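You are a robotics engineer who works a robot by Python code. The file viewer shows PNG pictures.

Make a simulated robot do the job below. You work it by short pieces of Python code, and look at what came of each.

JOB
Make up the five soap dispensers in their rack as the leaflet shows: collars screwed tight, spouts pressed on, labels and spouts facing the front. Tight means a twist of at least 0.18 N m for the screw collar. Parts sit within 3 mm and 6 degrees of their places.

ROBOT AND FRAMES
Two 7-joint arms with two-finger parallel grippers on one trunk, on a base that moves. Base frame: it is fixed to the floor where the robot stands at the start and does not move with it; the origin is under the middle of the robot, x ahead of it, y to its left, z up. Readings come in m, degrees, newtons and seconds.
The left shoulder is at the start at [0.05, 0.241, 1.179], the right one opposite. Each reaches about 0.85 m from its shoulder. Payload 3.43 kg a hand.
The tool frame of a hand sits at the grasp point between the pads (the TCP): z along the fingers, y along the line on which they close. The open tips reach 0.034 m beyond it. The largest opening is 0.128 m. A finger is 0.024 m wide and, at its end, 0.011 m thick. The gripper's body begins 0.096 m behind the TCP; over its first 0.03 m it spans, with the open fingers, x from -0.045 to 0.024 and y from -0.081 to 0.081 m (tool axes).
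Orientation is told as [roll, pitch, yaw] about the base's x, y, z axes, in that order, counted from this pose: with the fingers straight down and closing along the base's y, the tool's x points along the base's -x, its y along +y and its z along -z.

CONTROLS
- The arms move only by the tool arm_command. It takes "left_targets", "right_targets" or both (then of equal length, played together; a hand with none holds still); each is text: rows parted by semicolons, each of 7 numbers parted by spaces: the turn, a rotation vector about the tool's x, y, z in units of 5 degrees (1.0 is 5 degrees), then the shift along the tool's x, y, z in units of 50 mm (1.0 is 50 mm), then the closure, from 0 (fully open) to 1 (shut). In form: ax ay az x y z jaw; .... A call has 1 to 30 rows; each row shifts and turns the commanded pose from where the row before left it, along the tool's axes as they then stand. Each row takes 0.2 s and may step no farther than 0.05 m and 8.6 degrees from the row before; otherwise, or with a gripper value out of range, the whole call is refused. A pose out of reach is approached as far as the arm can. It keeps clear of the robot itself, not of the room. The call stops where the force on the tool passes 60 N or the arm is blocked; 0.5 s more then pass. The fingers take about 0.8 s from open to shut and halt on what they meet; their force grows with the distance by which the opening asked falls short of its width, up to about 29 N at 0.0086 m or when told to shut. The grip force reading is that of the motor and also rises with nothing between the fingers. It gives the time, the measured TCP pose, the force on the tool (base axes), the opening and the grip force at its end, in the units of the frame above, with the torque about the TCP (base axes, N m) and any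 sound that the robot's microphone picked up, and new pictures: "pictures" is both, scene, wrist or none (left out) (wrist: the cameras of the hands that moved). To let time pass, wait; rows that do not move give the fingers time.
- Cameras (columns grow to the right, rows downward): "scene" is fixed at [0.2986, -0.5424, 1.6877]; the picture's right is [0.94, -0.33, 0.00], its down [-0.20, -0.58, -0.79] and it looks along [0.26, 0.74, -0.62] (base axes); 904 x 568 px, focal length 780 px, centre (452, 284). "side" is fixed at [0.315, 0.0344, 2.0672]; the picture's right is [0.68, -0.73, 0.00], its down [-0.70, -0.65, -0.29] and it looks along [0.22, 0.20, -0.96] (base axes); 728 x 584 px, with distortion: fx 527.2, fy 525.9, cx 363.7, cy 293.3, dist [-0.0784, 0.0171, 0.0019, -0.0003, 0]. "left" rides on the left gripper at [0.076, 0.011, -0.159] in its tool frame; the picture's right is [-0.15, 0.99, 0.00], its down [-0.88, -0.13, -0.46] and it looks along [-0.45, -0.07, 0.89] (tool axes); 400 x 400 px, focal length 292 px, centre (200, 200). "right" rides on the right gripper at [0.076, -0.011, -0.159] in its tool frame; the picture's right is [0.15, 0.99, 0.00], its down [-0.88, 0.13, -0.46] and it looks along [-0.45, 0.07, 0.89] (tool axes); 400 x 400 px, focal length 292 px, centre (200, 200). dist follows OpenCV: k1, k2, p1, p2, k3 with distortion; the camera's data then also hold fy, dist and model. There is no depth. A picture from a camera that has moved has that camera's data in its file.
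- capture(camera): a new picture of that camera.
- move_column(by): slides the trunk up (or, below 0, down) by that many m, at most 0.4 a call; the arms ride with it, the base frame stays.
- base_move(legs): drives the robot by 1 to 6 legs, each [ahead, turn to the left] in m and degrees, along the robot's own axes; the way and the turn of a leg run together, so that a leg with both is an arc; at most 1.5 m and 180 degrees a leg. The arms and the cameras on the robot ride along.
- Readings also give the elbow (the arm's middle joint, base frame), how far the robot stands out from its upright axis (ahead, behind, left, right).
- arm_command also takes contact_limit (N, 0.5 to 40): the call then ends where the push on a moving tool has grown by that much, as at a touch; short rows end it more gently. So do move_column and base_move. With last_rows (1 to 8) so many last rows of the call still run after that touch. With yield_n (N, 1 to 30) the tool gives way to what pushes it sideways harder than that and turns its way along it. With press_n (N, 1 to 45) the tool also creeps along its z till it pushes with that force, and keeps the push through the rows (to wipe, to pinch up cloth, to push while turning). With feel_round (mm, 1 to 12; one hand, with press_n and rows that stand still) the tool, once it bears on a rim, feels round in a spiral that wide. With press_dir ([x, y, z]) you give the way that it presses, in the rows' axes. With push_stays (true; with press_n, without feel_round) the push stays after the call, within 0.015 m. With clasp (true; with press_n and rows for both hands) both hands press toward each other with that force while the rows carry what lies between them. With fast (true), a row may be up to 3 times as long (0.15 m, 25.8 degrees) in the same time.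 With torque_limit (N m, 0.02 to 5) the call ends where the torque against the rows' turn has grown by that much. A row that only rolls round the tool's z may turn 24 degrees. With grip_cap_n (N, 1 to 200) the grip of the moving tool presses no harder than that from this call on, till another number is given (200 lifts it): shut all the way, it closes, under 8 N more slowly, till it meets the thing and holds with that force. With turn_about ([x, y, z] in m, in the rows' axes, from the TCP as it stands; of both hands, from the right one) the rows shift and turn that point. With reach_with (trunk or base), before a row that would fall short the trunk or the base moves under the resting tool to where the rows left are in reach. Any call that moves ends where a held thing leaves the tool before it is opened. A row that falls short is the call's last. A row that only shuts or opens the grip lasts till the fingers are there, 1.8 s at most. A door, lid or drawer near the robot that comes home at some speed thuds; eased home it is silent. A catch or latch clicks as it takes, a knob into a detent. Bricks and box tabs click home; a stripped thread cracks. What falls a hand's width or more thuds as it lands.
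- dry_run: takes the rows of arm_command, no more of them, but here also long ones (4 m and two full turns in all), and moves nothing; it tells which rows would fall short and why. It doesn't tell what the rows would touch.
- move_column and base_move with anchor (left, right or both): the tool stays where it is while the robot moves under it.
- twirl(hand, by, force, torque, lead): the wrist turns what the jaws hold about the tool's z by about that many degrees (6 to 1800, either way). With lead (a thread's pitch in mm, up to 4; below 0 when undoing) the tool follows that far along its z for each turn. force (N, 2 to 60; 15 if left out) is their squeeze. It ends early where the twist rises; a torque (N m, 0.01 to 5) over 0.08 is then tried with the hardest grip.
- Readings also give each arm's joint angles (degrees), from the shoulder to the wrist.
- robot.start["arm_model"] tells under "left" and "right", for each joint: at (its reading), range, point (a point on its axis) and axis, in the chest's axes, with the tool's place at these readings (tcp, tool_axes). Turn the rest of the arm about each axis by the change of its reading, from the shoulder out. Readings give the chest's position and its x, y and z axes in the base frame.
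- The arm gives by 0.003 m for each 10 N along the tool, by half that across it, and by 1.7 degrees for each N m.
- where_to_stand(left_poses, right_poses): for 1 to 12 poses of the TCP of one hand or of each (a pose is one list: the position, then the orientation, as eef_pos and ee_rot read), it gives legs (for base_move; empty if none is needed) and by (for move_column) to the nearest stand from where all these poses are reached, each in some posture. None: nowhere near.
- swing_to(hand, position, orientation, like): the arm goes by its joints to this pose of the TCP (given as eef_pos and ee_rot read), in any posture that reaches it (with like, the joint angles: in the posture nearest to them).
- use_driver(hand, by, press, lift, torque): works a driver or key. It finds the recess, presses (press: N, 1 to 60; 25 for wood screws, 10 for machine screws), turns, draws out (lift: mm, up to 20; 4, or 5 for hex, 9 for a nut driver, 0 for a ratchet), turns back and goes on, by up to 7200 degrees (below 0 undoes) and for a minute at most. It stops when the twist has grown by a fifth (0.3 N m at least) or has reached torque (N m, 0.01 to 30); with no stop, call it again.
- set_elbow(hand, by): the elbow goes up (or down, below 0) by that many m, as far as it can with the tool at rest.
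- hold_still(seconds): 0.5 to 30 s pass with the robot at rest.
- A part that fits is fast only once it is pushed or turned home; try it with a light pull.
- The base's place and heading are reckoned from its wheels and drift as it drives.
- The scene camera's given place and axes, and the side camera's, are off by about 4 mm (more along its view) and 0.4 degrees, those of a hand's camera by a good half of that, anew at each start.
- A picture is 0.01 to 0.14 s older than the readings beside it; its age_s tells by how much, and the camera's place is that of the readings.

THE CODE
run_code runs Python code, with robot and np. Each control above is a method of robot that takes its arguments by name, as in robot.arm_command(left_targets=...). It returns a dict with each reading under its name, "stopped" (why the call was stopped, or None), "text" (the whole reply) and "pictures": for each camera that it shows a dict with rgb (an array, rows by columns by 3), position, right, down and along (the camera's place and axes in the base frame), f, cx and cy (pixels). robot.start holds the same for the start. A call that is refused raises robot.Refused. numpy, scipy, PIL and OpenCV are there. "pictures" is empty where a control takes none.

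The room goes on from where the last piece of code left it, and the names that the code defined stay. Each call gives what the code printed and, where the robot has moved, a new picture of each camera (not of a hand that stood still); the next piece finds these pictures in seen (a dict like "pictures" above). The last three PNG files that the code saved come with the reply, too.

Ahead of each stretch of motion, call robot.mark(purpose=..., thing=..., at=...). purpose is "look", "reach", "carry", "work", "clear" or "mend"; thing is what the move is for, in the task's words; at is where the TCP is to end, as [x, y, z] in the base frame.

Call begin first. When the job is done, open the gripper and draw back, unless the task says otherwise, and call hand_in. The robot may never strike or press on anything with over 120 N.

Request:
begin()

```text
The code runs in /workdir/runs/start0.
clock: 0.0
left_eef_pos: [0.3457, 0.4025, 1.1028]
left_ee_rot: [0.0, 0.1, 0.1]
left_wrist_force: [0.5, 0.0, 0.0]
left_ft_torque: [0.02, 0.0, 0.01]
left_grip_width: 0.1281
left_gripper_force: 0.0
left_joint angles: [0.0, 115.7, 14.0, 112.1, 119.0, -92.2, 25.9]
left_elbow: [0.0693, 0.5163, 1.3165]
right_eef_pos: [0.4178, -0.3378, 1.096]
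right_ee_rot: [-0.1, 0.0, -0.2]
right_wrist_force: [0.5, 0.6, 0.3]
right_ft_torque: [0.01, -0.02, 0.0]
right_grip_width: 0.1281
right_gripper_force: 0.0
right_joint angles: [102.1, 63.7, -76.6, 103.0, -78.6, 112.2, -137.8]
right_elbow: [0.2005, -0.5135, 1.2175]
trunk travel left (down, up): [-0.35, 0.051]
robot x, y, heading: [-0.0035, 0.0002, 0.0]
stands out: [0.466, 0.28, 0.59, 0.576]
chest position: [0.0008, 0.0004, 1.1781]
chest axes: [[1.0, 0.0, 0.0], [0.0, 1.0, 0.0], [0.0, 0.0, 1.0]]
at 0 s; pictures: scene, right, left, side
```

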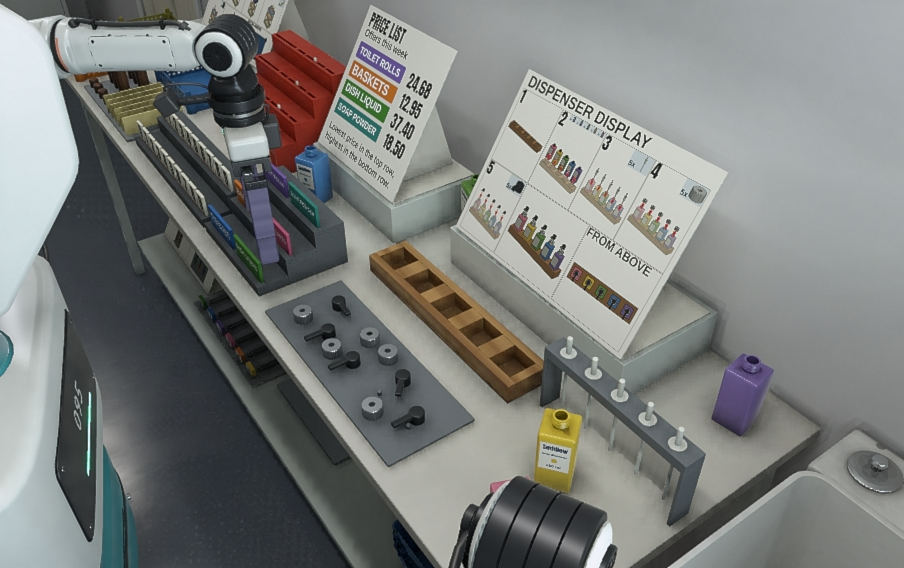

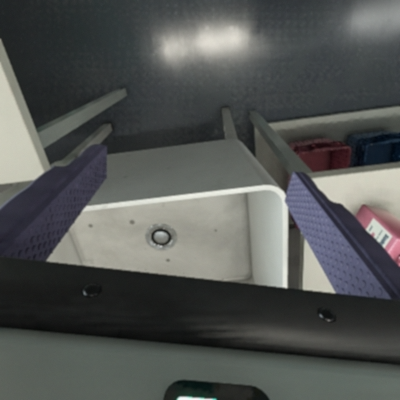

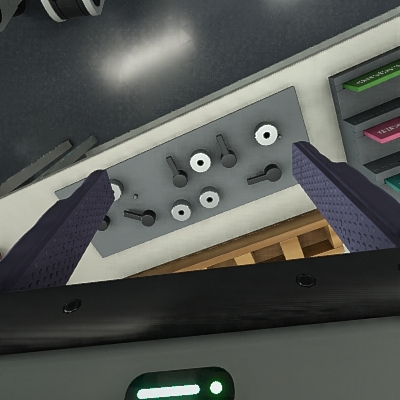

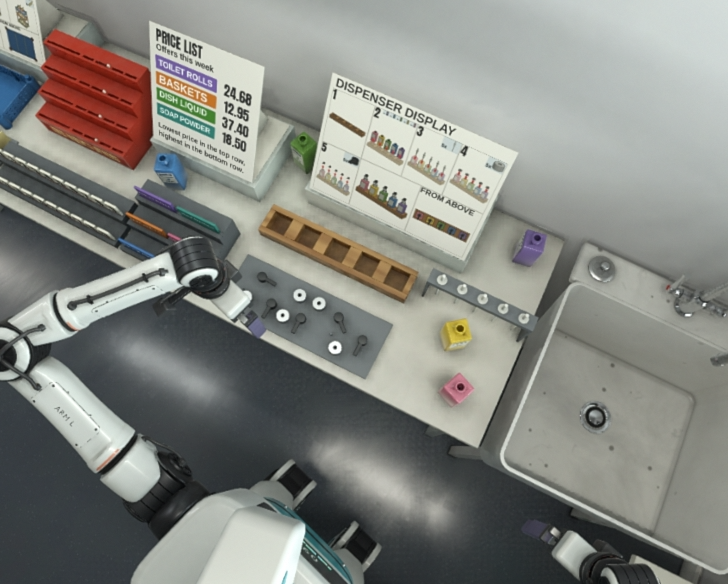

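```python
import os, json
from PIL import Image
import cv2
print(os.getcwd(), os.listdir('.'))
st=robot.start
print(st.keys())
print(st['text'][:3000])
print(st['arm_model'])
for k,p in st['pictures'].items():
    print(k,{a:(b if a!='rgb' else b.shape) for a,b in p.items()})
def crop(img,box,s,name):
    x0,y0,x1,y1=box
    im=Image.fromarray(img[y0:y1,x0:x1]).resize((int((x1-x0)*s),int((y1-y0)*s)),Image.BICUBIC)
    im.save(name)
P=st['pictures']
crop(P['scene']['rgb'],(440,50,750,380),4,'a.png')
crop(P['side']['rgb'],(290,60,540,280),5,'b.png')
```

```text
/workdir/runs/start0 ['now.json', '.link', '.new', '.mark', '.shown', 'printed.txt', 'pics']
dict_keys(['stopped', 'text', 'clock', 'left_eef_pos', 'left_ee_rot', 'left_wrist_force', 'left_ft_torque', 'left_grip_width', 'left_gripper_force', 'left_joint angles', 'left_elbow', 'right_eef_pos', 'right_ee_rot', 'right_wrist_force', 'right_ft_torque', 'right_grip_width', 'right_gripper_force', 'right_joint angles', 'right_elbow', 'trunk travel left (down, up)', 'robot x, y, heading', 'stands out', 'chest position', 'chest axes', 'pictures', 'arm_model'])
clock: 0.0
left_eef_pos: [0.3457, 0.4025, 1.1028]
left_ee_rot: [0.0, 0.1, 0.1]
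left_wrist_force: [0.5, 0.0, 0.0]
left_ft_torque: [0.02, 0.0, 0.01]
left_grip_width: 0.1281
left_gripper_force: 0.0
left_joint angles: [0.0, 115.7, 14.0, 112.1, 119.0, -92.2, 25.9]
left_elbow: [0.0693, 0.5163, 1.3165]
right_eef_pos: [0.4178, -0.3378, 1.096]
right_ee_rot: [-0.1, 0.0, -0.2]
right_wrist_force: [0.5, 0.6, 0.3]
right_ft_torque: [0.01, -0.02, 0.0]
right_grip_width: 0.1281
right_gripper_force: 0.0
right_joint angles: [102.1, 63.7, -76.6, 103.0, -78.6, 112.2, -137.8]
right_elbow: [0.2005, -0.5135, 1.2175]
trunk travel left (down, up): [-0.35, 0.051]
robot x, y, heading: [-0.0035, 0.0002, 0.0]
stands out: [0.466, 0.28, 0.59, 0.576]
chest position: [0.0008, 0.0004, 1.1781]
chest axes: [[1.0, 0.0, 0.0], [0.0, 1.0, 0.0], [0.0, 0.0, 1.0]]
{'left': {'at': [0.02, 115.74, 13.98, 112.12, 118.99, -92.19, 25.91], 'range': [[-66.0, 170.0], [-23.0, 147.0], [-147.0, 147.0], [2.0, 144.0], [-164.0, 164.0], [-115.0, 115.0], [-172.0, 172.0]], 'point': [[0.05, 0.1767, 0.0], [0.05, 0.2411, 0.0], [0.05, 0.3249, 0.0404], [0.0693, 0.5183, 0.139], [0.163, 0.4923, 0.1524], [0.3463, 0.4033, 0.1602], [0.3464, 0.4033, 0.1052]], 'axis': [[0.0, -1.0, 0.0], [1.0, 0.0, 0.0004], [0.0002, -0.9008, -0.4343], [0.2419, 0.4214, -0.874], [-0.899, 0.4363, -0.0385], [-0.4366, -0.8996, -0.0001], [-0.0002, 0.0, 1.0]], 'slides': [False, False, False, False, False, False, False], 'tcp': [0.3464, 0.4033, -0.0758], 'tool_axes': [[-1.0, -0.0003, -0.0002], [-0.0003, 1.0, 0.0], [0.0002, 0.0, -1.0]]}, 'right': {'at': [102.09, 63.72, -76.62, 103.01, -78.6, 112.15, -137.75], 'range': [[-66.0, 170.0], [-23.0, 147.0], [-147.0, 147.0], [2.0, 144.0], [-164.0, 164.0], [-115.0, 115.0], [-172.0, 172.0]], 'point': [[0.05, -0.1768, 0.0], [0.05, -0.2412, 0.0], [0.0903, -0.3245, 0.0086], [0.2003, -0.5105, 0.0369], [0.2782, -0.4664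, 0.0768], [0.4183, -0.3396, 0.1538], [0.4183, -0.3395, 0.0988]], 'axis': [[0.0, -1.0, 0.0], [0.2094, 0.0, -0.9778], [0.4329, -0.8967, 0.0927], [-0.4065, -0.1024, 0.9079], [0.6864, 0.6216, 0.3775], [-0.6714, 0.7411, 0.0006], [-0.0001, 0.0007, -1.0]], 'slides': [False, False, False, False, False, False, False], 'tcp': [0.4182, -0.3394, -0.0822], 'tool_axes': [[-1.0, 0.0012, 0.0001], [0.0012, 1.0, 0.0007], [-0.0001, 0.0007, -1.0]]}}
scene {'position': array([ 0.2986, -0.5424,  1.6877]), 'right': array([ 0.9436, -0.331 ,  0.    ]), 'down': array([-0.2043, -0.5823, -0.7869]), 'along': array([ 0.2605,  0.7425, -0.6171]), 'f': 780.3, 'cx': 452.0, 'cy': 284.0, 'age_s': 0.083, 'rgb': (568, 904, 3)}
right {'position': array([ 0.34  , -0.3503,  1.2561]), 'right': array([-0.1442,  0.9895,  0.0011]), 'down': array([0.881 , 0.1278, 0.4554]), 'along': array([ 0.4506,  0.0667, -0.8902]), 'f': 292.5, 'cx': 200.0, 'cy': 200.0, 'age_s': 0.041, 'rgb': (400, 400, 3)}
left {'position': array([0.2695, 0.416 , 1.2616]), 'right': array([ 1.457e-01,  9.894e-01, -1.000e-04]), 'down': array([ 0.8807, -0.1297,  0.4556]), 'along': array([ 0.4507, -0.0666, -0.8902]), 'f': 292.5, 'cx': 200.0, 'cy': 200.0, 'age_s': 0.049, 'rgb': (400, 400, 3)}
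side {'position': array([0.315 , 0.0344, 2.0672]), 'right': array([ 0.6787, -0.7345,  0.    ]), 'down': array([-0.7018, -0.6485, -0.2949]), 'along': array([ 0.2166,  0.2001, -0.9555]), 'f': 527.2, 'cx': 363.7, 'cy': 293.3, 'fy': 525.9, 'dist': array([-0.0784,  0.0171,  0.0019, -0.0003,  0.    ]), 'model': 'radial', 'age_s': 0.048, 'rgb': (584, 728, 3)}
at 0 s; pictures: a.png, b.png
```

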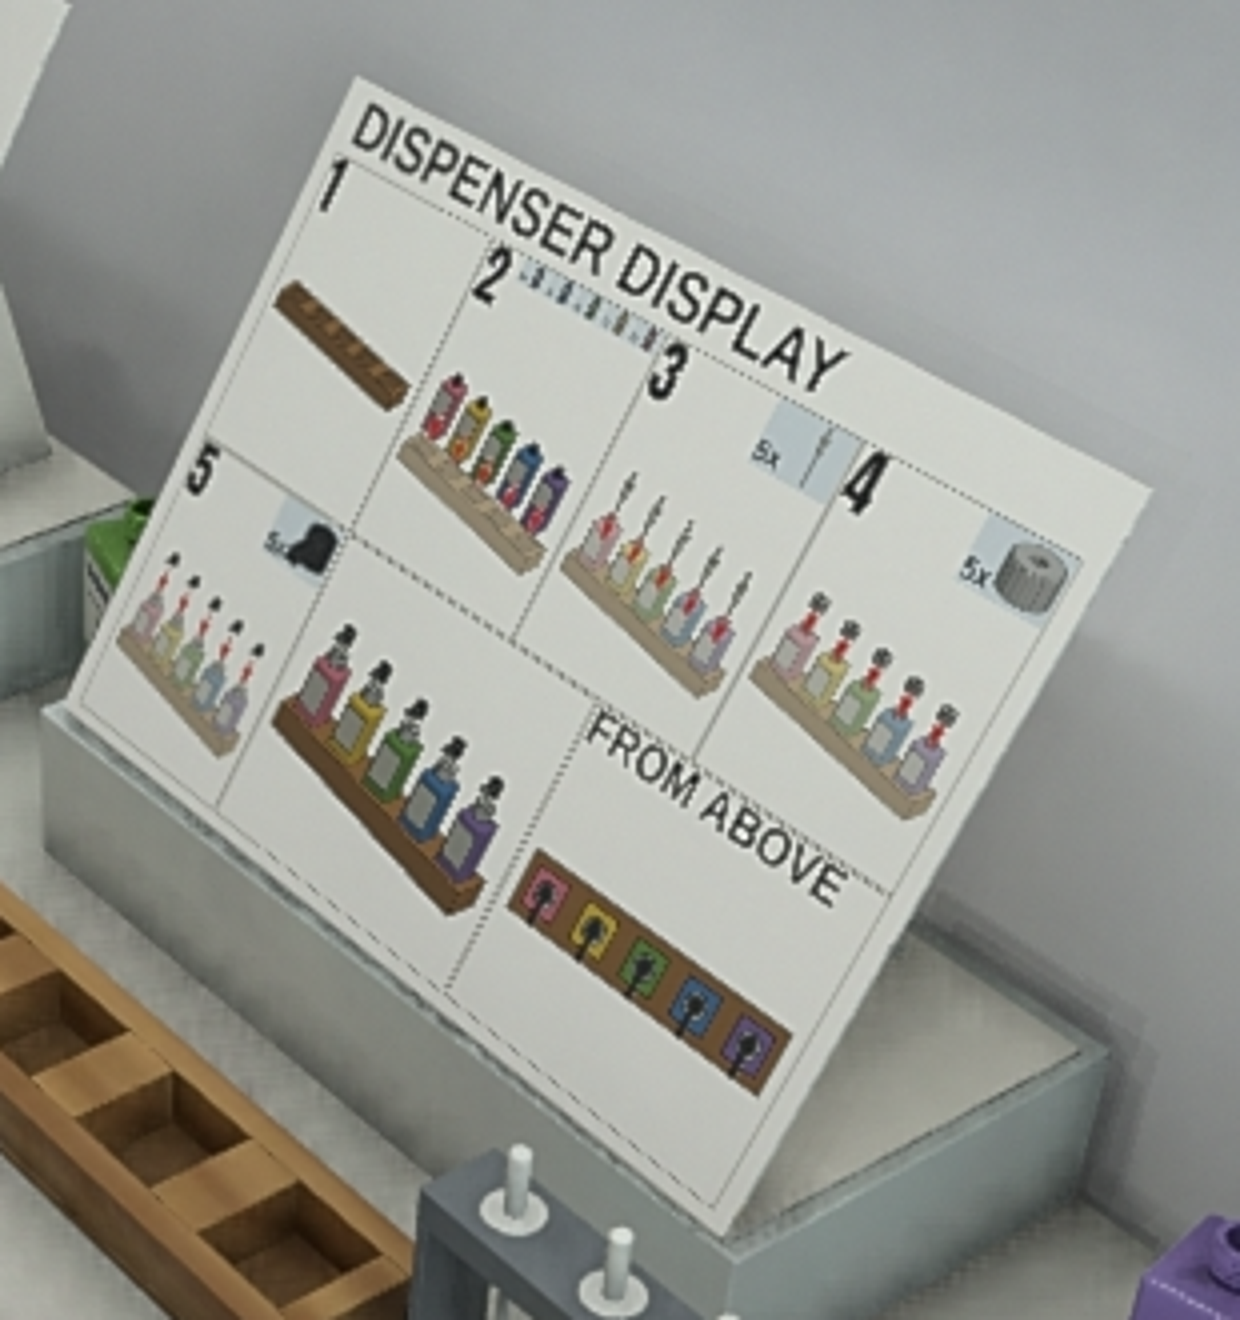

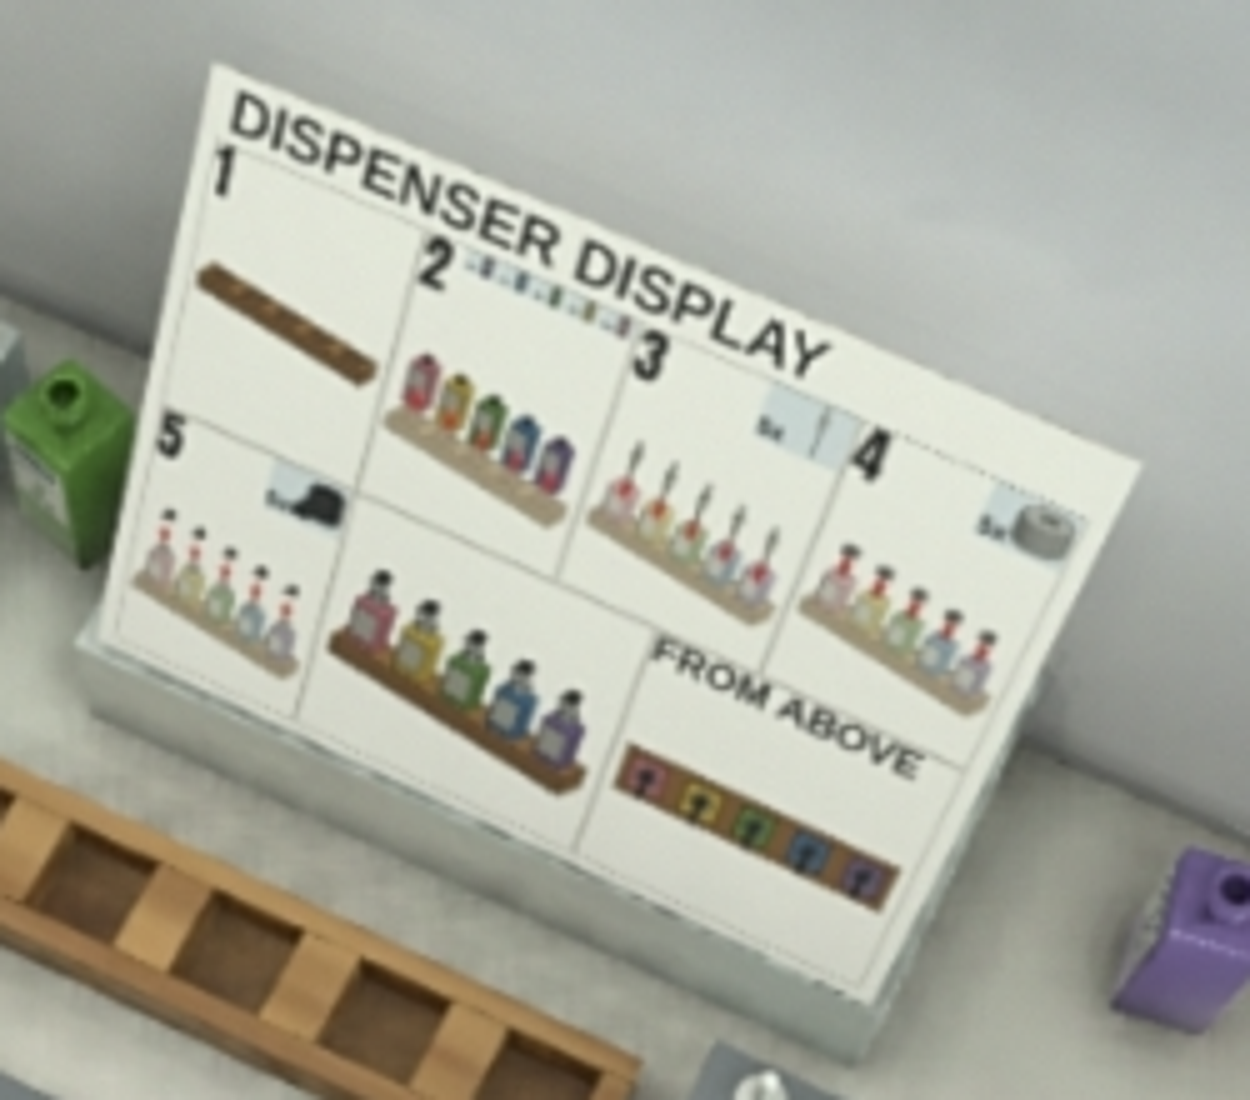

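```python
def cropg(img,box,s,name,step=10):
    x0,y0,x1,y1=box
    im=cv2.resize(img[y0:y1,x0:x1],None,fx=s,fy=s,interpolation=cv2.INTER_CUBIC)
    im=np.ascontiguousarray(im)
    for x in range((x0//step+1)*step,x1,step):
        X=int((x-x0+0.5)*s)
        cv2.line(im,(X,0),(X,8),(255,255,0),1)
        if x%(2*step)==0: cv2.putText(im,str(x),(X-12,20),cv2.FONT_HERSHEY_SIMPLEX,0.4,(255,0,0),1)
    for y in range((y0//step+1)*step,y1,step):
        Y=int((y-y0+0.5)*s)
        cv2.line(im,(0,Y),(8,Y),(255,255,0),1)
        if y%(2*step)==0: cv2.putText(im,str(y),(10,Y+4),cv2.FONT_HERSHEY_SIMPLEX,0.4,(255,0,0),1)
    Image.fromarray(im).save(name)
crop(P['scene']['rgb'],(250,220,570,480),4,'a.png')
crop(P['scene']['rgb'],(480,320,800,540),4,'b.png')
crop(P['side']['rgb'],(230,190,570,420),4,'c.png')
```

```text
at 0 s; pictures: a.png, b.png, c.png
```

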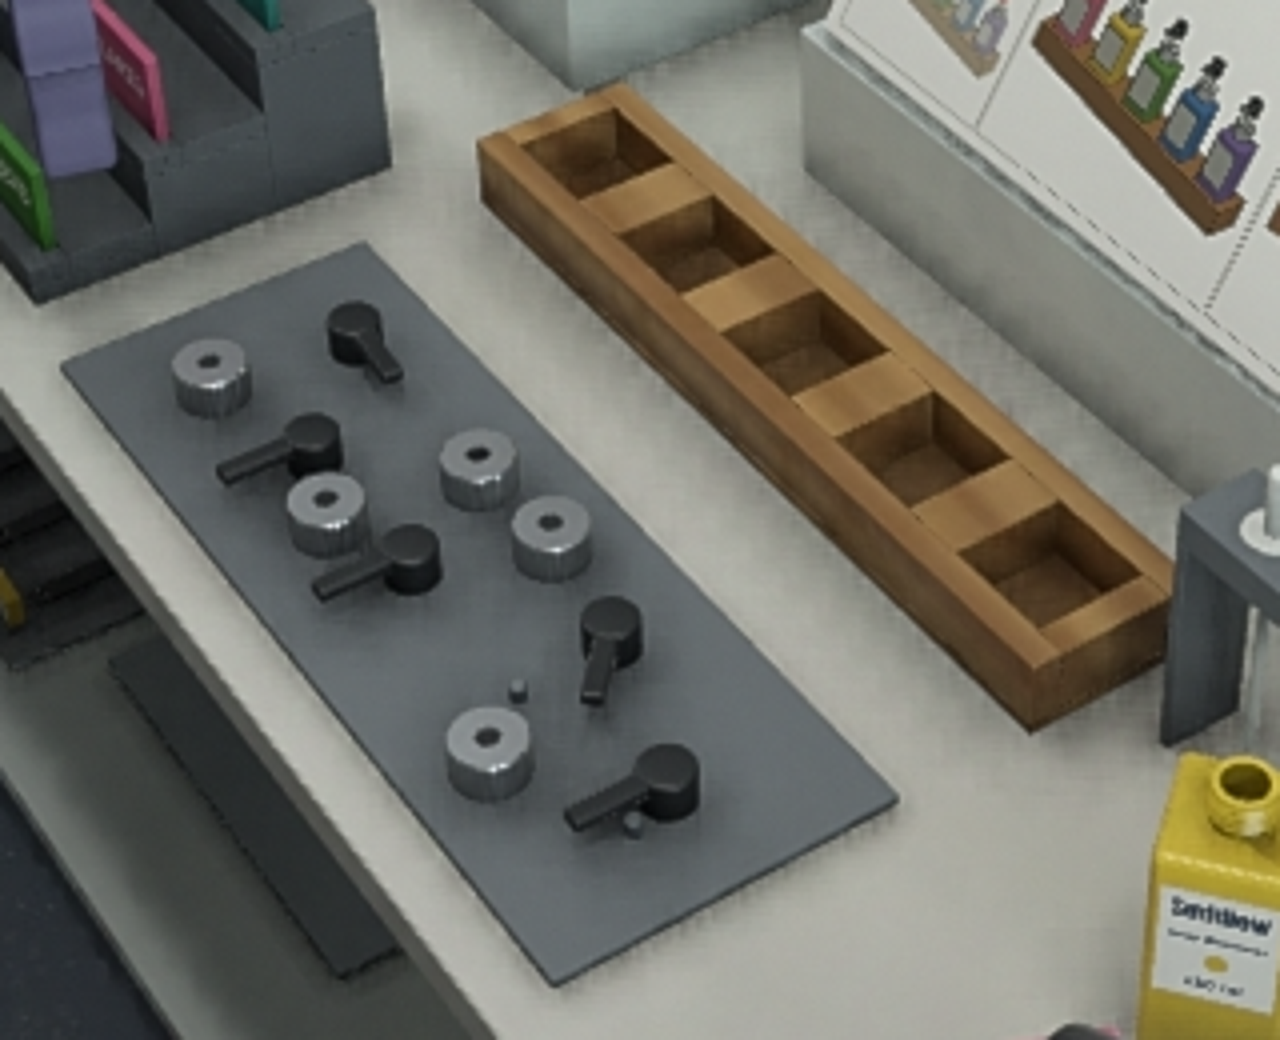

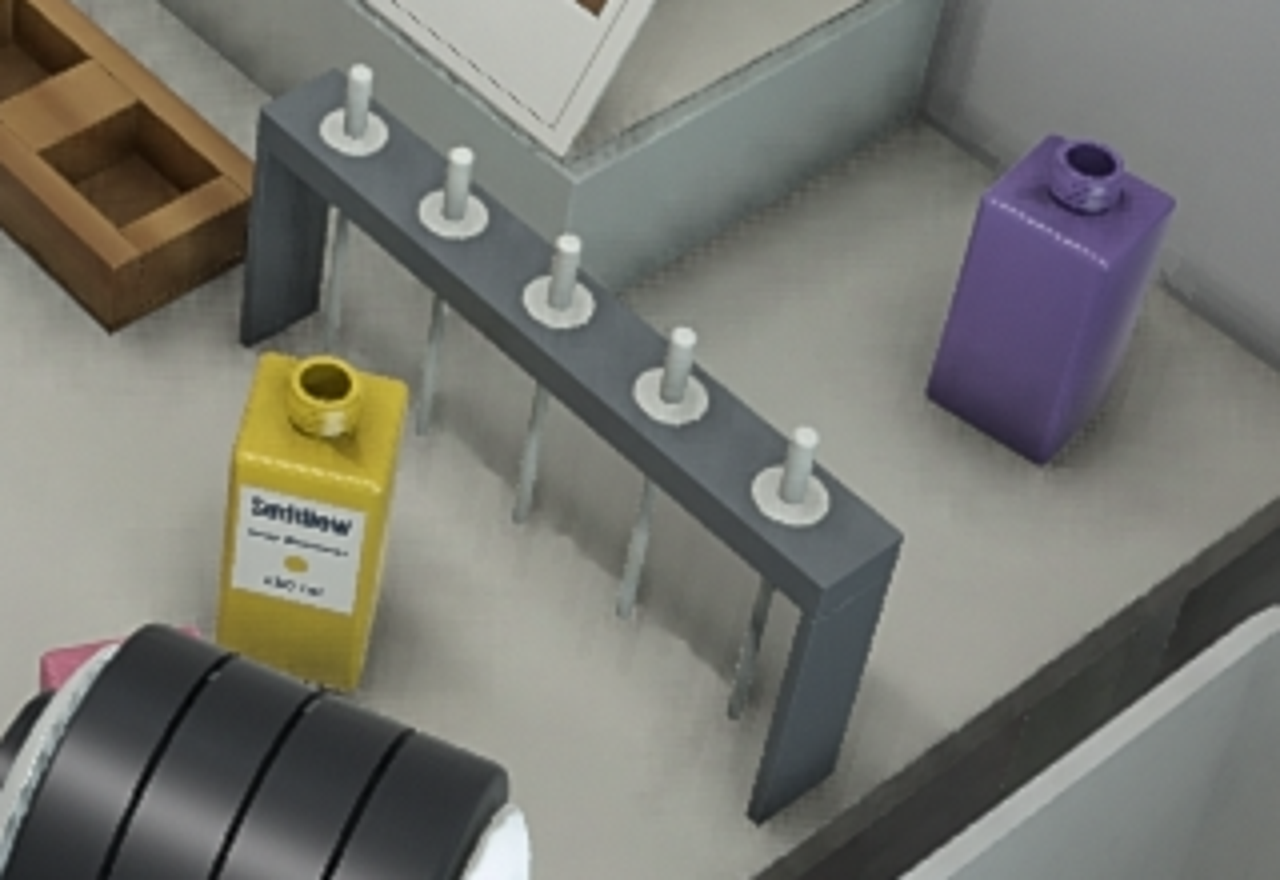

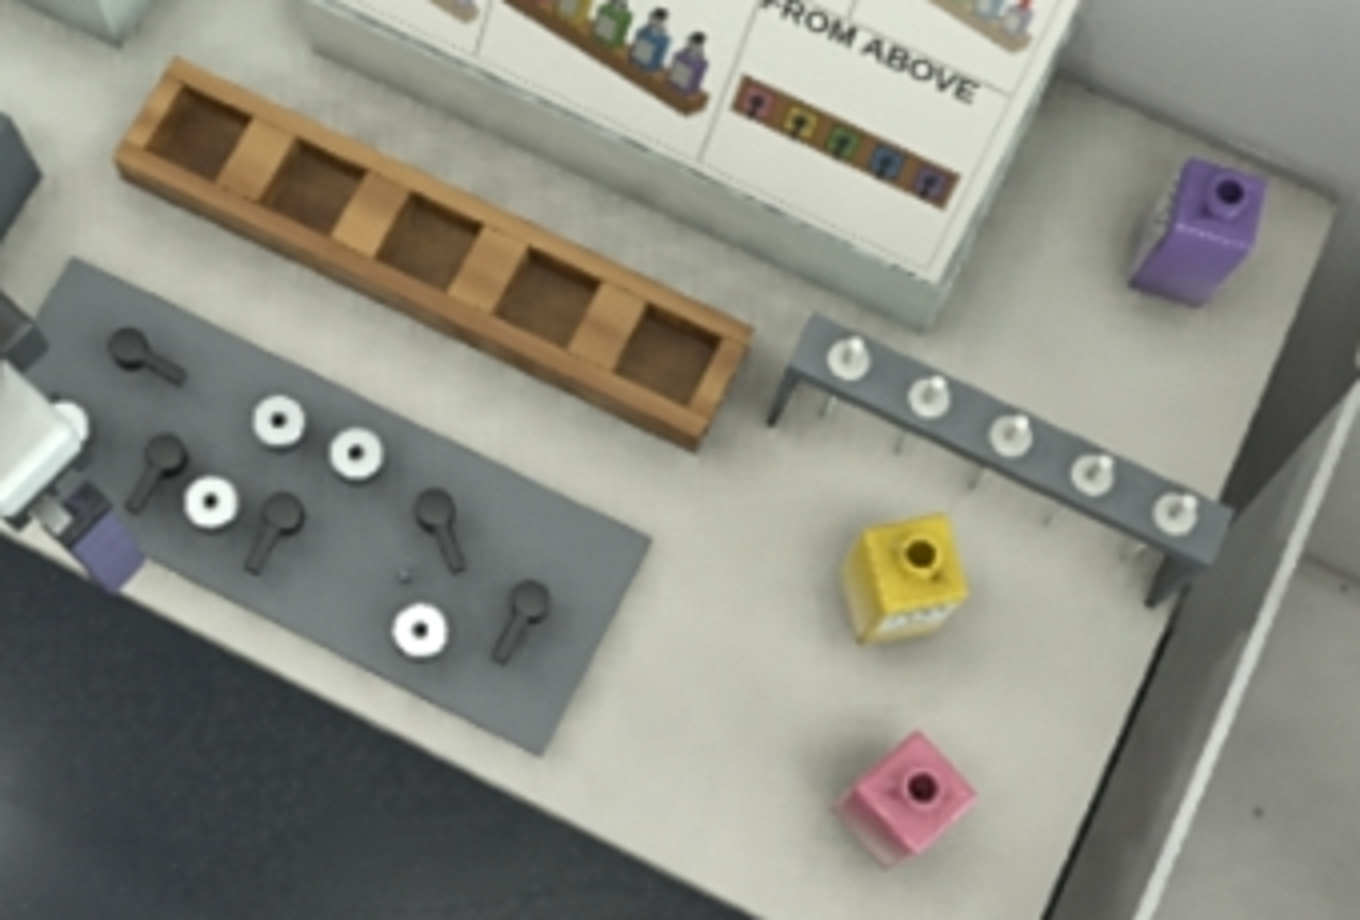

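```python
def ray(cam,u,v):
    fx=cam['f']; fy=cam.get('fy',fx)
    x=(u-cam['cx'])/fx; y=(v-cam['cy'])/fy
    if 'dist' in cam:
        K=np.array([[fx,0,cam['cx']],[0,fy,cam['cy']],[0,0,1]])
        x,y=cv2.undistortPoints(np.array([[[u,v]]],float),K,np.array(cam['dist'],float))[0,0]
    d=x*np.array(cam['right'])+y*np.array(cam['down'])+np.array(cam['along'])
    return np.array(cam['position'],float),d/np.linalg.norm(d)
def proj(cam,p):
    p=np.atleast_2d(np.array(p,float))-np.array(cam['position'])
    z=p@np.array(cam['along']); x=p@np.array(cam['right'])/z; y=p@np.array(cam['down'])/z
    if 'dist' in cam:
        k1,k2,p1,p2,k3=cam['dist']; r2=x*x+y*y; f=1+k1*r2+k2*r2**2+k3*r2**3
        x,y=x*f+2*p1*x*y+p2*(r2+2*x*x), y*f+p1*(r2+2*y*y)+2*p2*x*y
    return np.stack([cam['f']*x+cam['cx'],cam.get('fy',cam['f'])*y+cam['cy']],1).squeeze()
def onz(cam,u,v,z):
    o,d=ray(cam,u,v); return o+d*(z-o[2])/d[2]
def tri(*obs):
    A=np.zeros((3,3));b=np.zeros(3);R=[ray(*o) for o in obs]
    for o,d in R:
        M=np.eye(3)-np.outer(d,d);A+=M;b+=M@o
    p=np.linalg.solve(A,b)
    return p,[np.linalg.norm(np.cross(p-o,d)) for o,d in R]
np.set_printoptions(precision=4,suppress=True,linewidth=160)
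S,D=P['scene'],P['side']
# zoom coords -> pixel coords (pixel edge convention)
sa=lambda x,y:(S,250+x/4,220+y/4)
sb=lambda x,y:(S,480+x/4,320+y/4)
dc=lambda x,y:(D,230+x/4,190+y/4)
pts={'rack FL':(sa(478,143),dc(114,157)),'rack BL':(sa(622,85),dc(176,59)),'rack FR':(sa(1036,668),dc(697,435)),
'mat BL':(sa(364,241),dc(74,258)),'mat BR':(sa(899,797),dc(652,540)),'mat FR':(sa(555,985),dc(541,755)),
'col2':(sa(479,454),dc(279,420)),'col3':(sa(550,522),dc(356,453)),'col4':(sa(326,499),dc(211,501)),'col5':(sa(488,737),dc(420,630)),
'yel neck':(sb(326,378),dc(919,554)),'pur neck':(sb(1091,160),dc(1230,190)),
'p1 top':(sb(360,70),dc(853,343)),'p5 top':(sb(805,434),dc(1186,500)),
'p1 disc':(sb(354,131),dc(848,359)),'p5 disc':(sb(790,495),dc(1175,513)),
'stand FR':(sb(821,592),dc(1210,563)),'stand BR':(sb(903,538),dc(1232,513)),
'sp1':(sa(354,320),dc(129,346)),'sp5':(sa(668,765),dc(529,600)),
}
for k,o in pts.items():
    p,e=tri(*o);print(k,p,np.round(e,4))
```

```text
rack FL [0.538  0.602  0.8441] [0.0015 0.0015]
rack BL [0.6126 0.6214 0.8464] [0.0018 0.0018]
rack FR [0.6509 0.2089 0.8433] [0.0019 0.0019]
mat BL [0.4773 0.5825 0.8169] [0.0019 0.0019]
mat BR [0.5892 0.1887 0.816 ] [0.0016 0.0016]
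mat FR [0.4466 0.1499 0.8122] [0.001 0.001]
col2 [0.4865 0.4044 0.8348] [0.0015 0.0015]
col3 [0.5031 0.3549 0.8353] [0.0012 0.0012]
col4 [0.4218 0.3985 0.8347] [0.0012 0.0012]
col5 [0.4502 0.2509 0.8347] [0.0011 0.0011]
yel neck [0.6578 0.0601 0.9342] [0.0017 0.0017]
pur neck [0.9531 0.0646 0.9332] [0.0022 0.0022]
p1 top [0.7176 0.1635 0.9616] [0.0019 0.0019]
p5 top [ 0.7734 -0.0295  0.9597] [0.002 0.002]
p1 disc [0.7182 0.1628 0.9334] [0.0015 0.0015]
p5 disc [ 0.7735 -0.0308  0.9332] [0.0014 0.0014]
stand FR [ 0.7655 -0.0633  0.9281] [0.0009 0.0009]
stand BR [ 0.7976 -0.0552  0.9305] [0.0023 0.0023]
sp1 [0.4575 0.5069 0.8344] [0.0015 0.0015]
sp5 [0.5082 0.2157 0.8346] [0.0019 0.0019]
at 0 s; pictures: none, as the robot has not moved
```

```python
crop(P['scene']['rgb'],(260,110,500,270),5,'a.png')
crop(P['side']['rgb'],(120,100,360,260),5,'b.png')
crop(P['side']['rgb'],(120,380,560,584),3,'c.png')
```

```text
at 0 s; pictures: a.png, b.png, c.png
```

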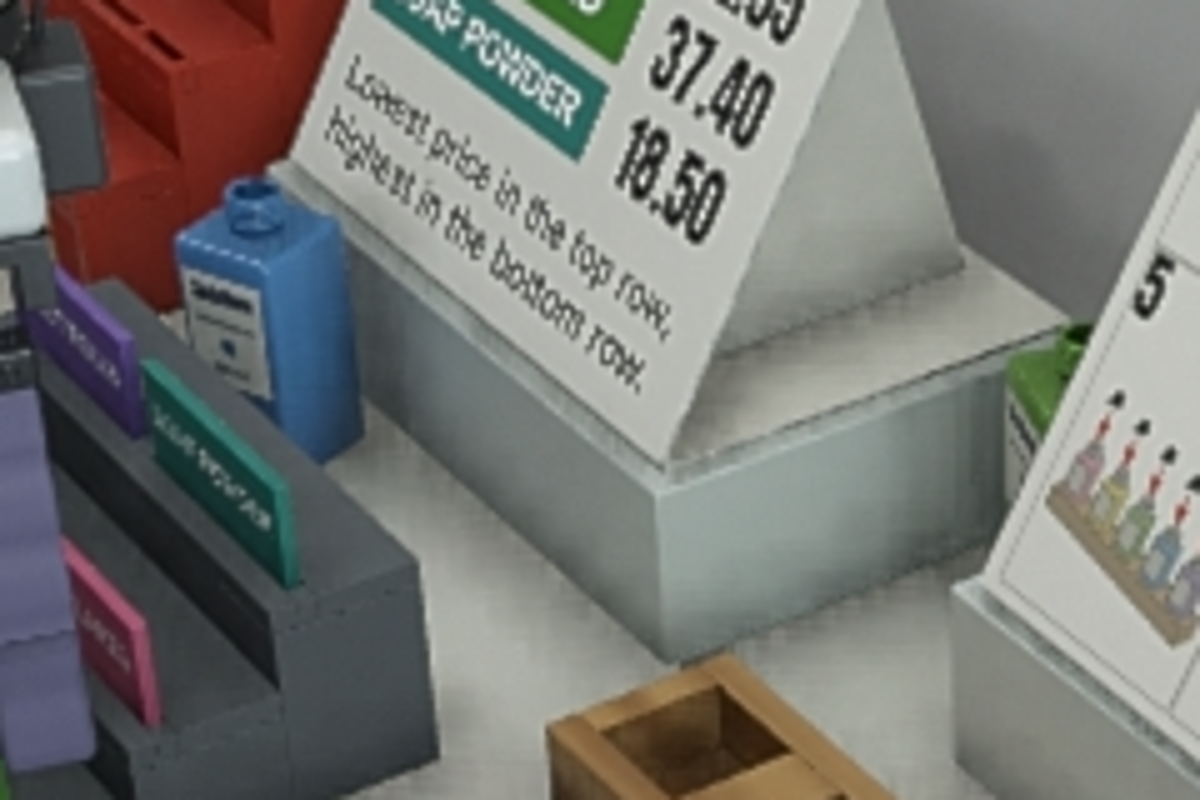

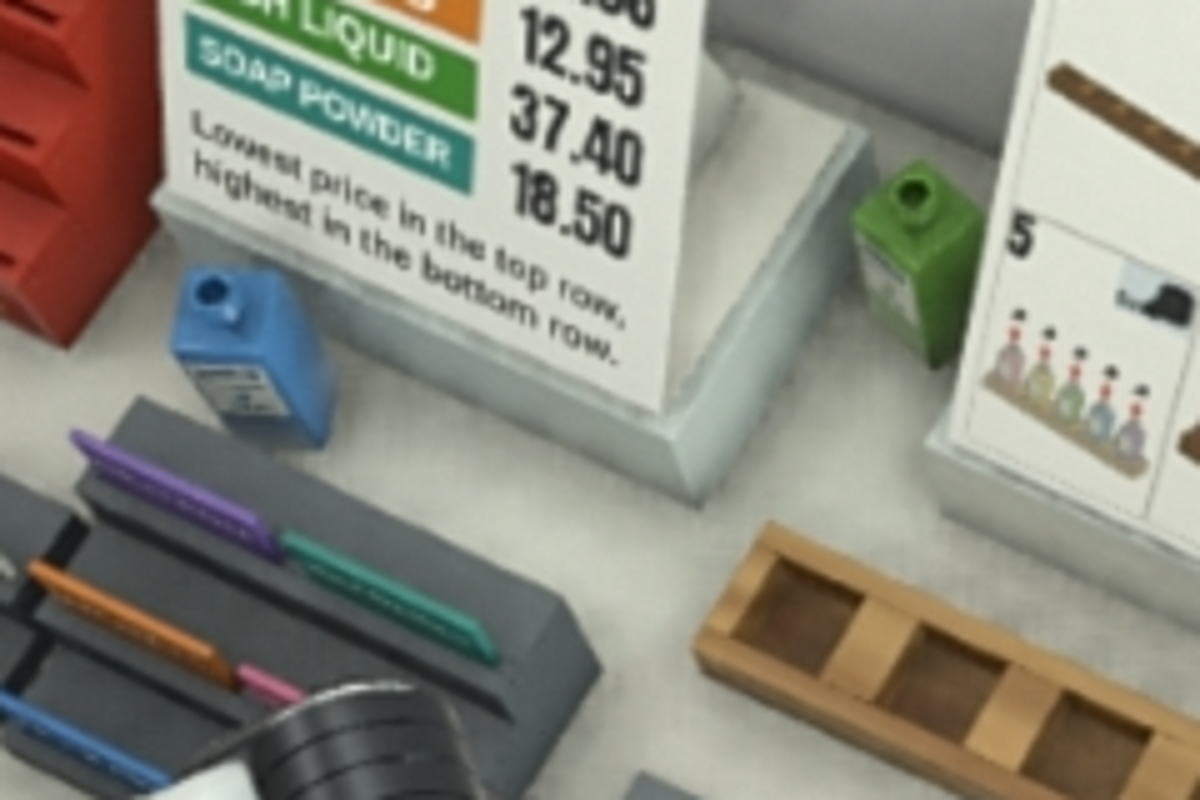

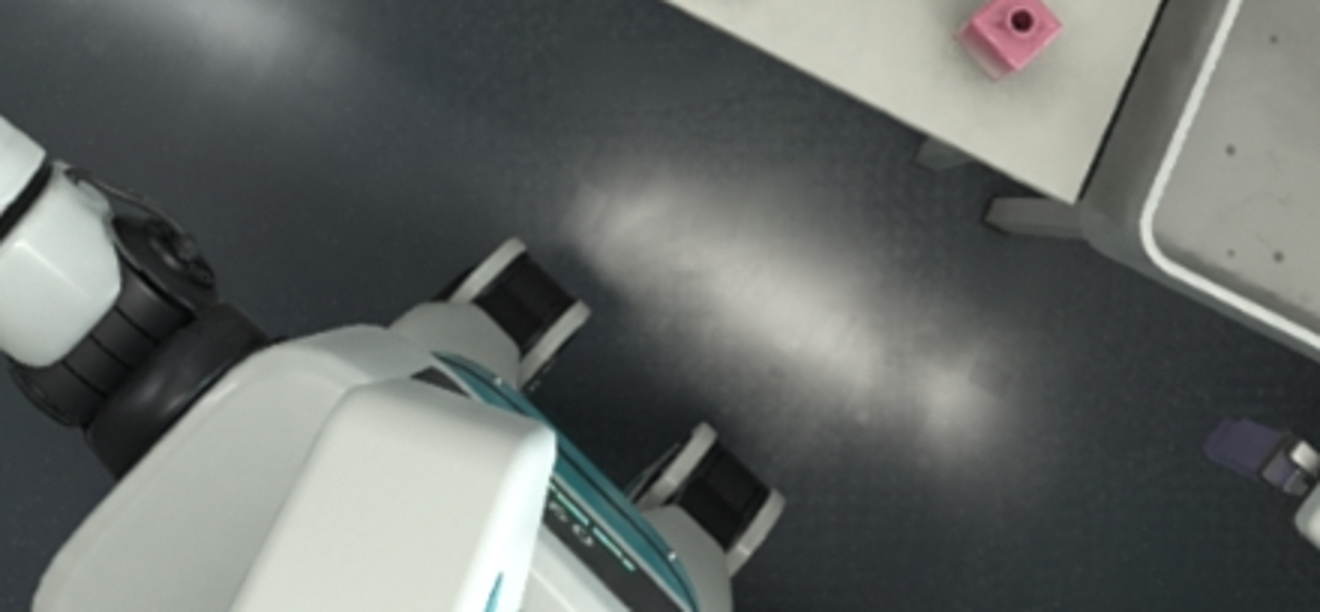

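```python
TH=np.radians(16.0)
def T(p):
    p=np.array(p,float);c,s=np.cos(TH),np.sin(TH)
    return np.array([c*p[0]+s*p[1],-s*p[0]+c*p[1],p[2]])
def B(u,v,z):
    c,s=np.cos(TH),np.sin(TH)
    return np.array([c*u-s*v,s*u+c*v,z])
s2=lambda x,y:(S,260+x/5,110+y/5)
d2=lambda x,y:(D,120+x/5,100+y/5)
d3=lambda x,y:(D,120+x/3,380+y/3)
pts.update({'blue neck':(s2(251,190),d2(211,291)),'green neck':(s2(1080,335),d2(913,190)),
'price plinth FR top':(s2(660,490),d2(672,441)),'price plinth FR bot':(s2(668,660),d2(697,505)),'price plinth BR top':(s2(1068,320),d2(868,129)),
'price plinth FL top':(s2(268,168),d2(152,200)),
'leaf plinth FL top':(s2(953,588),d2(927,443)),
'tagrack BR top':(s2(418,562),d2(562,597)),'tagrack BL top':(s2(113,280),d2(142,397)),
'teal tag R top':(s2(284,488),d2(483,622)),
'price top R':((S,458,51),(D,265,67)),'price top L':((S,371,5),(D,149,21)),
'leaf top L':((S,529,69),(D,333,73)),'leaf top R':((S,728,172),(D,518,153)),
'leaf bot R':((S,621,359),(D,464,260)),'leaf bot L':((S,456,226),(D,310,186)),
'leaf plinth FR top':((S,624,365),(D,465,263)),
'table BR':((S,821,428),(D,564,240)),
})
for k,o in pts.items():
    p,e=tri(*o);print(f'{k:22s}',p,T(p),np.round(e[0],4))
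print('pink',T(onz(*dc(923,788),0.934)))
print('table FR',T(onz(*d3(1075,203),0.812)),T(onz(*d3(668,0),0.812)))
for z in (0.05,0.1,0.2):print('wheel',onz(*d3(517,238),z),onz(*d3(590,310),z),onz(*d3(708,424),z),onz(*d3(785,500),z))
print('sink',T(tri((S,806,474),(D,580,283))[0]))
```

```text
rack FL                [0.538  0.602  0.8441] [0.6831 0.4304 0.8441] 0.0015
rack BL                [0.6126 0.6214 0.8464] [0.7601 0.4285 0.8464] 0.0018
rack FR                [0.6509 0.2089 0.8433] [0.6832 0.0214 0.8433] 0.0019
mat BL                 [0.4773 0.5825 0.8169] [0.6194 0.4284 0.8169] 0.0019
mat BR                 [0.5892 0.1887 0.816 ] [0.6184 0.019  0.816 ] 0.0016
mat FR                 [0.4466 0.1499 0.8122] [0.4706 0.021  0.8122] 0.001
col2                   [0.4865 0.4044 0.8348] [0.5791 0.2546 0.8348] 0.0015
col3                   [0.5031 0.3549 0.8353] [0.5814 0.2025 0.8353] 0.0012
col4                   [0.4218 0.3985 0.8347] [0.5153 0.2669 0.8347] 0.0012
col5                   [0.4502 0.2509 0.8347] [0.502  0.1171 0.8347] 0.0011
yel neck               [0.6578 0.0601 0.9342] [ 0.6489 -0.1236  0.9342] 0.0017
pur neck               [0.9531 0.0646 0.9332] [ 0.934  -0.2006  0.9332] 0.0022
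p1 top                 [0.7176 0.1635 0.9616] [ 0.7349 -0.0406  0.9616] 0.0019
p5 top                 [ 0.7734 -0.0295  0.9597] [ 0.7353 -0.2415  0.9597] 0.002
p1 disc                [0.7182 0.1628 0.9334] [ 0.7352 -0.0415  0.9334] 0.0015
p5 disc                [ 0.7735 -0.0308  0.9332] [ 0.735  -0.2428  0.9332] 0.0014
stand FR               [ 0.7655 -0.0633  0.9281] [ 0.7184 -0.2718  0.9281] 0.0009
stand BR               [ 0.7976 -0.0552  0.9305] [ 0.7514 -0.2729  0.9305] 0.0023
sp1                    [0.4575 0.5069 0.8344] [0.5795 0.3612 0.8344] 0.0015
sp5                    [0.5082 0.2157 0.8346] [0.548  0.0672 0.8346] 0.0019
blue neck              [0.4932 0.8818 0.9316] [0.7171 0.7117 0.9316] 0.0017
green neck             [0.7685 0.6609 0.9332] [0.9209 0.4235 0.9332] 0.0006
price plinth FR top    [0.6008 0.6678 0.8944] [0.7616 0.4763 0.8944] 0.0027
price plinth FR bot    [0.6027 0.6749 0.8116] [0.7654 0.4826 0.8116] 0.002
price plinth BR top    [0.7887 0.7208 0.9038] [0.9568 0.4755 0.9038] 0.0014
price plinth FL top    [0.5149 0.981  0.8881] [0.7654 0.801  0.8881] 0.0021
leaf plinth FL top     [0.6861 0.5742 0.8908] [0.8178 0.3629 0.8908] 0.0015
tagrack BR top         [0.5034 0.6428 0.8994] [0.661  0.4792 0.8994] 0.002
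tagrack BL top         [0.4339 0.8841 0.9003] [0.6608 0.7303 0.9003] 0.0015
teal tag R top         [0.4601 0.6379 0.9438] [0.6181 0.4864 0.9438] 0.0003
price top R            [0.7515 0.7214 1.1589] [0.9212 0.4863 1.1589] 0.0018
price top L            [0.6687 1.0151 1.1565] [0.9226 0.7915 1.1565] 0.0024
leaf top L             [0.8358 0.6017 1.1611] [0.9693 0.348  1.1611] 0.0016
leaf top R             [0.9464 0.197  1.1614] [ 0.964  -0.0715  1.1614] 0.0022
leaf bot R             [0.8056 0.1605 0.8957] [ 0.8187 -0.0678  0.8957] 0.0018
leaf bot L             [0.696  0.5686 0.8962] [0.8257 0.3547 0.8962] 0.0001
leaf plinth FR top     [0.8062 0.1542 0.8884] [ 0.8175 -0.074   0.8884] 0.0036
table BR               [1.0689 0.0116 0.8053] [ 1.0307 -0.2834  0.8053] 0.0033
pink [ 0.5303 -0.1768  0.934 ]
table FR [ 0.4441 -0.2833  0.812 ] [0.4429 0.0679 0.812 ]
wheel [0.1244 0.2153 0.05  ] [0.1247 0.0911 0.05  ] [ 0.1265 -0.1026  0.05  ] [ 0.1258 -0.2272  0.05  ]
wheel [0.1291 0.2108 0.1   ] [0.1294 0.0897 0.1   ] [ 0.1312 -0.0992  0.1   ] [ 0.1305 -0.2207  0.1   ]
wheel [0.1386 0.2018 0.2   ] [0.1389 0.0868 0.2   ] [ 0.1405 -0.0924  0.2   ] [ 0.1399 -0.2077  0.2   ]
sink [ 0.9017 -0.3426  0.8586]
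at 0 s; pictures: none, as the robot has not moved
```

```python
crop(P['scene']['rgb'],(140,0,340,280),4,'a.png')
crop(P['side']['rgb'],(130,220,290,350),7,'b.png')
crop(P['side']['rgb'],(490,484,690,584),6,'c.png')
for nm,cs in {'pink':[dc(918,732),dc(976,795),dc(912,853),dc(853,790)],
 'yel':[dc(860,528),dc(947,513),dc(968,597),dc(880,612)],
 'pur':[dc(1188,159),dc(1268,174),dc(1256,244),dc(1174,228)],
 'green':[d2(918,160),d2(982,212),d2(917,268),d2(852,215)],
 'blue':[d2(188,268),d2(278,270),d2(262,357),d2(172,352)]}.items():
    q=np.array([T(onz(*c,0.918)) for c in cs])
    e=np.roll(q,-1,0)-q
    print(nm,q.mean(0),np.linalg.norm(e,axis=1),np.degrees(np.arctan2(e[:,1],e[:,0])))
for cs in ([dc(185,86),dc(252,118),dc(214,181),dc(146,150)],[dc(651,306),dc(719,339),dc(686,409),dc(618,376)]):
    q=np.array([T(onz(*c,0.844)) for c in cs]);e=np.roll(q,-1,0)-q
    print(q.mean(0),np.linalg.norm(e,axis=1),np.degrees(np.arctan2(e[:,1],e[:,0])))
```

```text
pink [ 0.5292 -0.1754  0.918 ] [0.0457 0.0478 0.0457 0.0486] [-112.2865  157.1133   68.668   -22.8574]
yel [ 0.6464 -0.123   0.918 ] [0.0504 0.0493 0.0504 0.049 ] [ -53.3436 -142.6828  126.3621   37.3462]
pur [ 0.9313 -0.1993  0.918 ] [0.0486 0.0468 0.0493 0.0465] [ -74.4302 -168.3631  105.1288   10.7696]
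green [0.9172 0.4214 0.918 ] [0.0458 0.0454 0.0463 0.0458] [-106.1225  162.6221   74.2463  -17.9363]
blue [0.7135 0.7082 0.918 ] [0.0468 0.0502 0.0466 0.0487] [ -65.7617 -155.6858  112.2745   24.6203]
[0.7201 0.3905 0.844 ] [0.0496 0.0489 0.0493 0.0501] [-90.599  179.802   90.7792   0.1107]
[0.7184 0.0591 0.844 ] [0.0467 0.0499 0.0462 0.0502] [ -90.7745 -178.4841   89.5134    2.0896]
at 0 s; pictures: a.png, b.png, c.png
```

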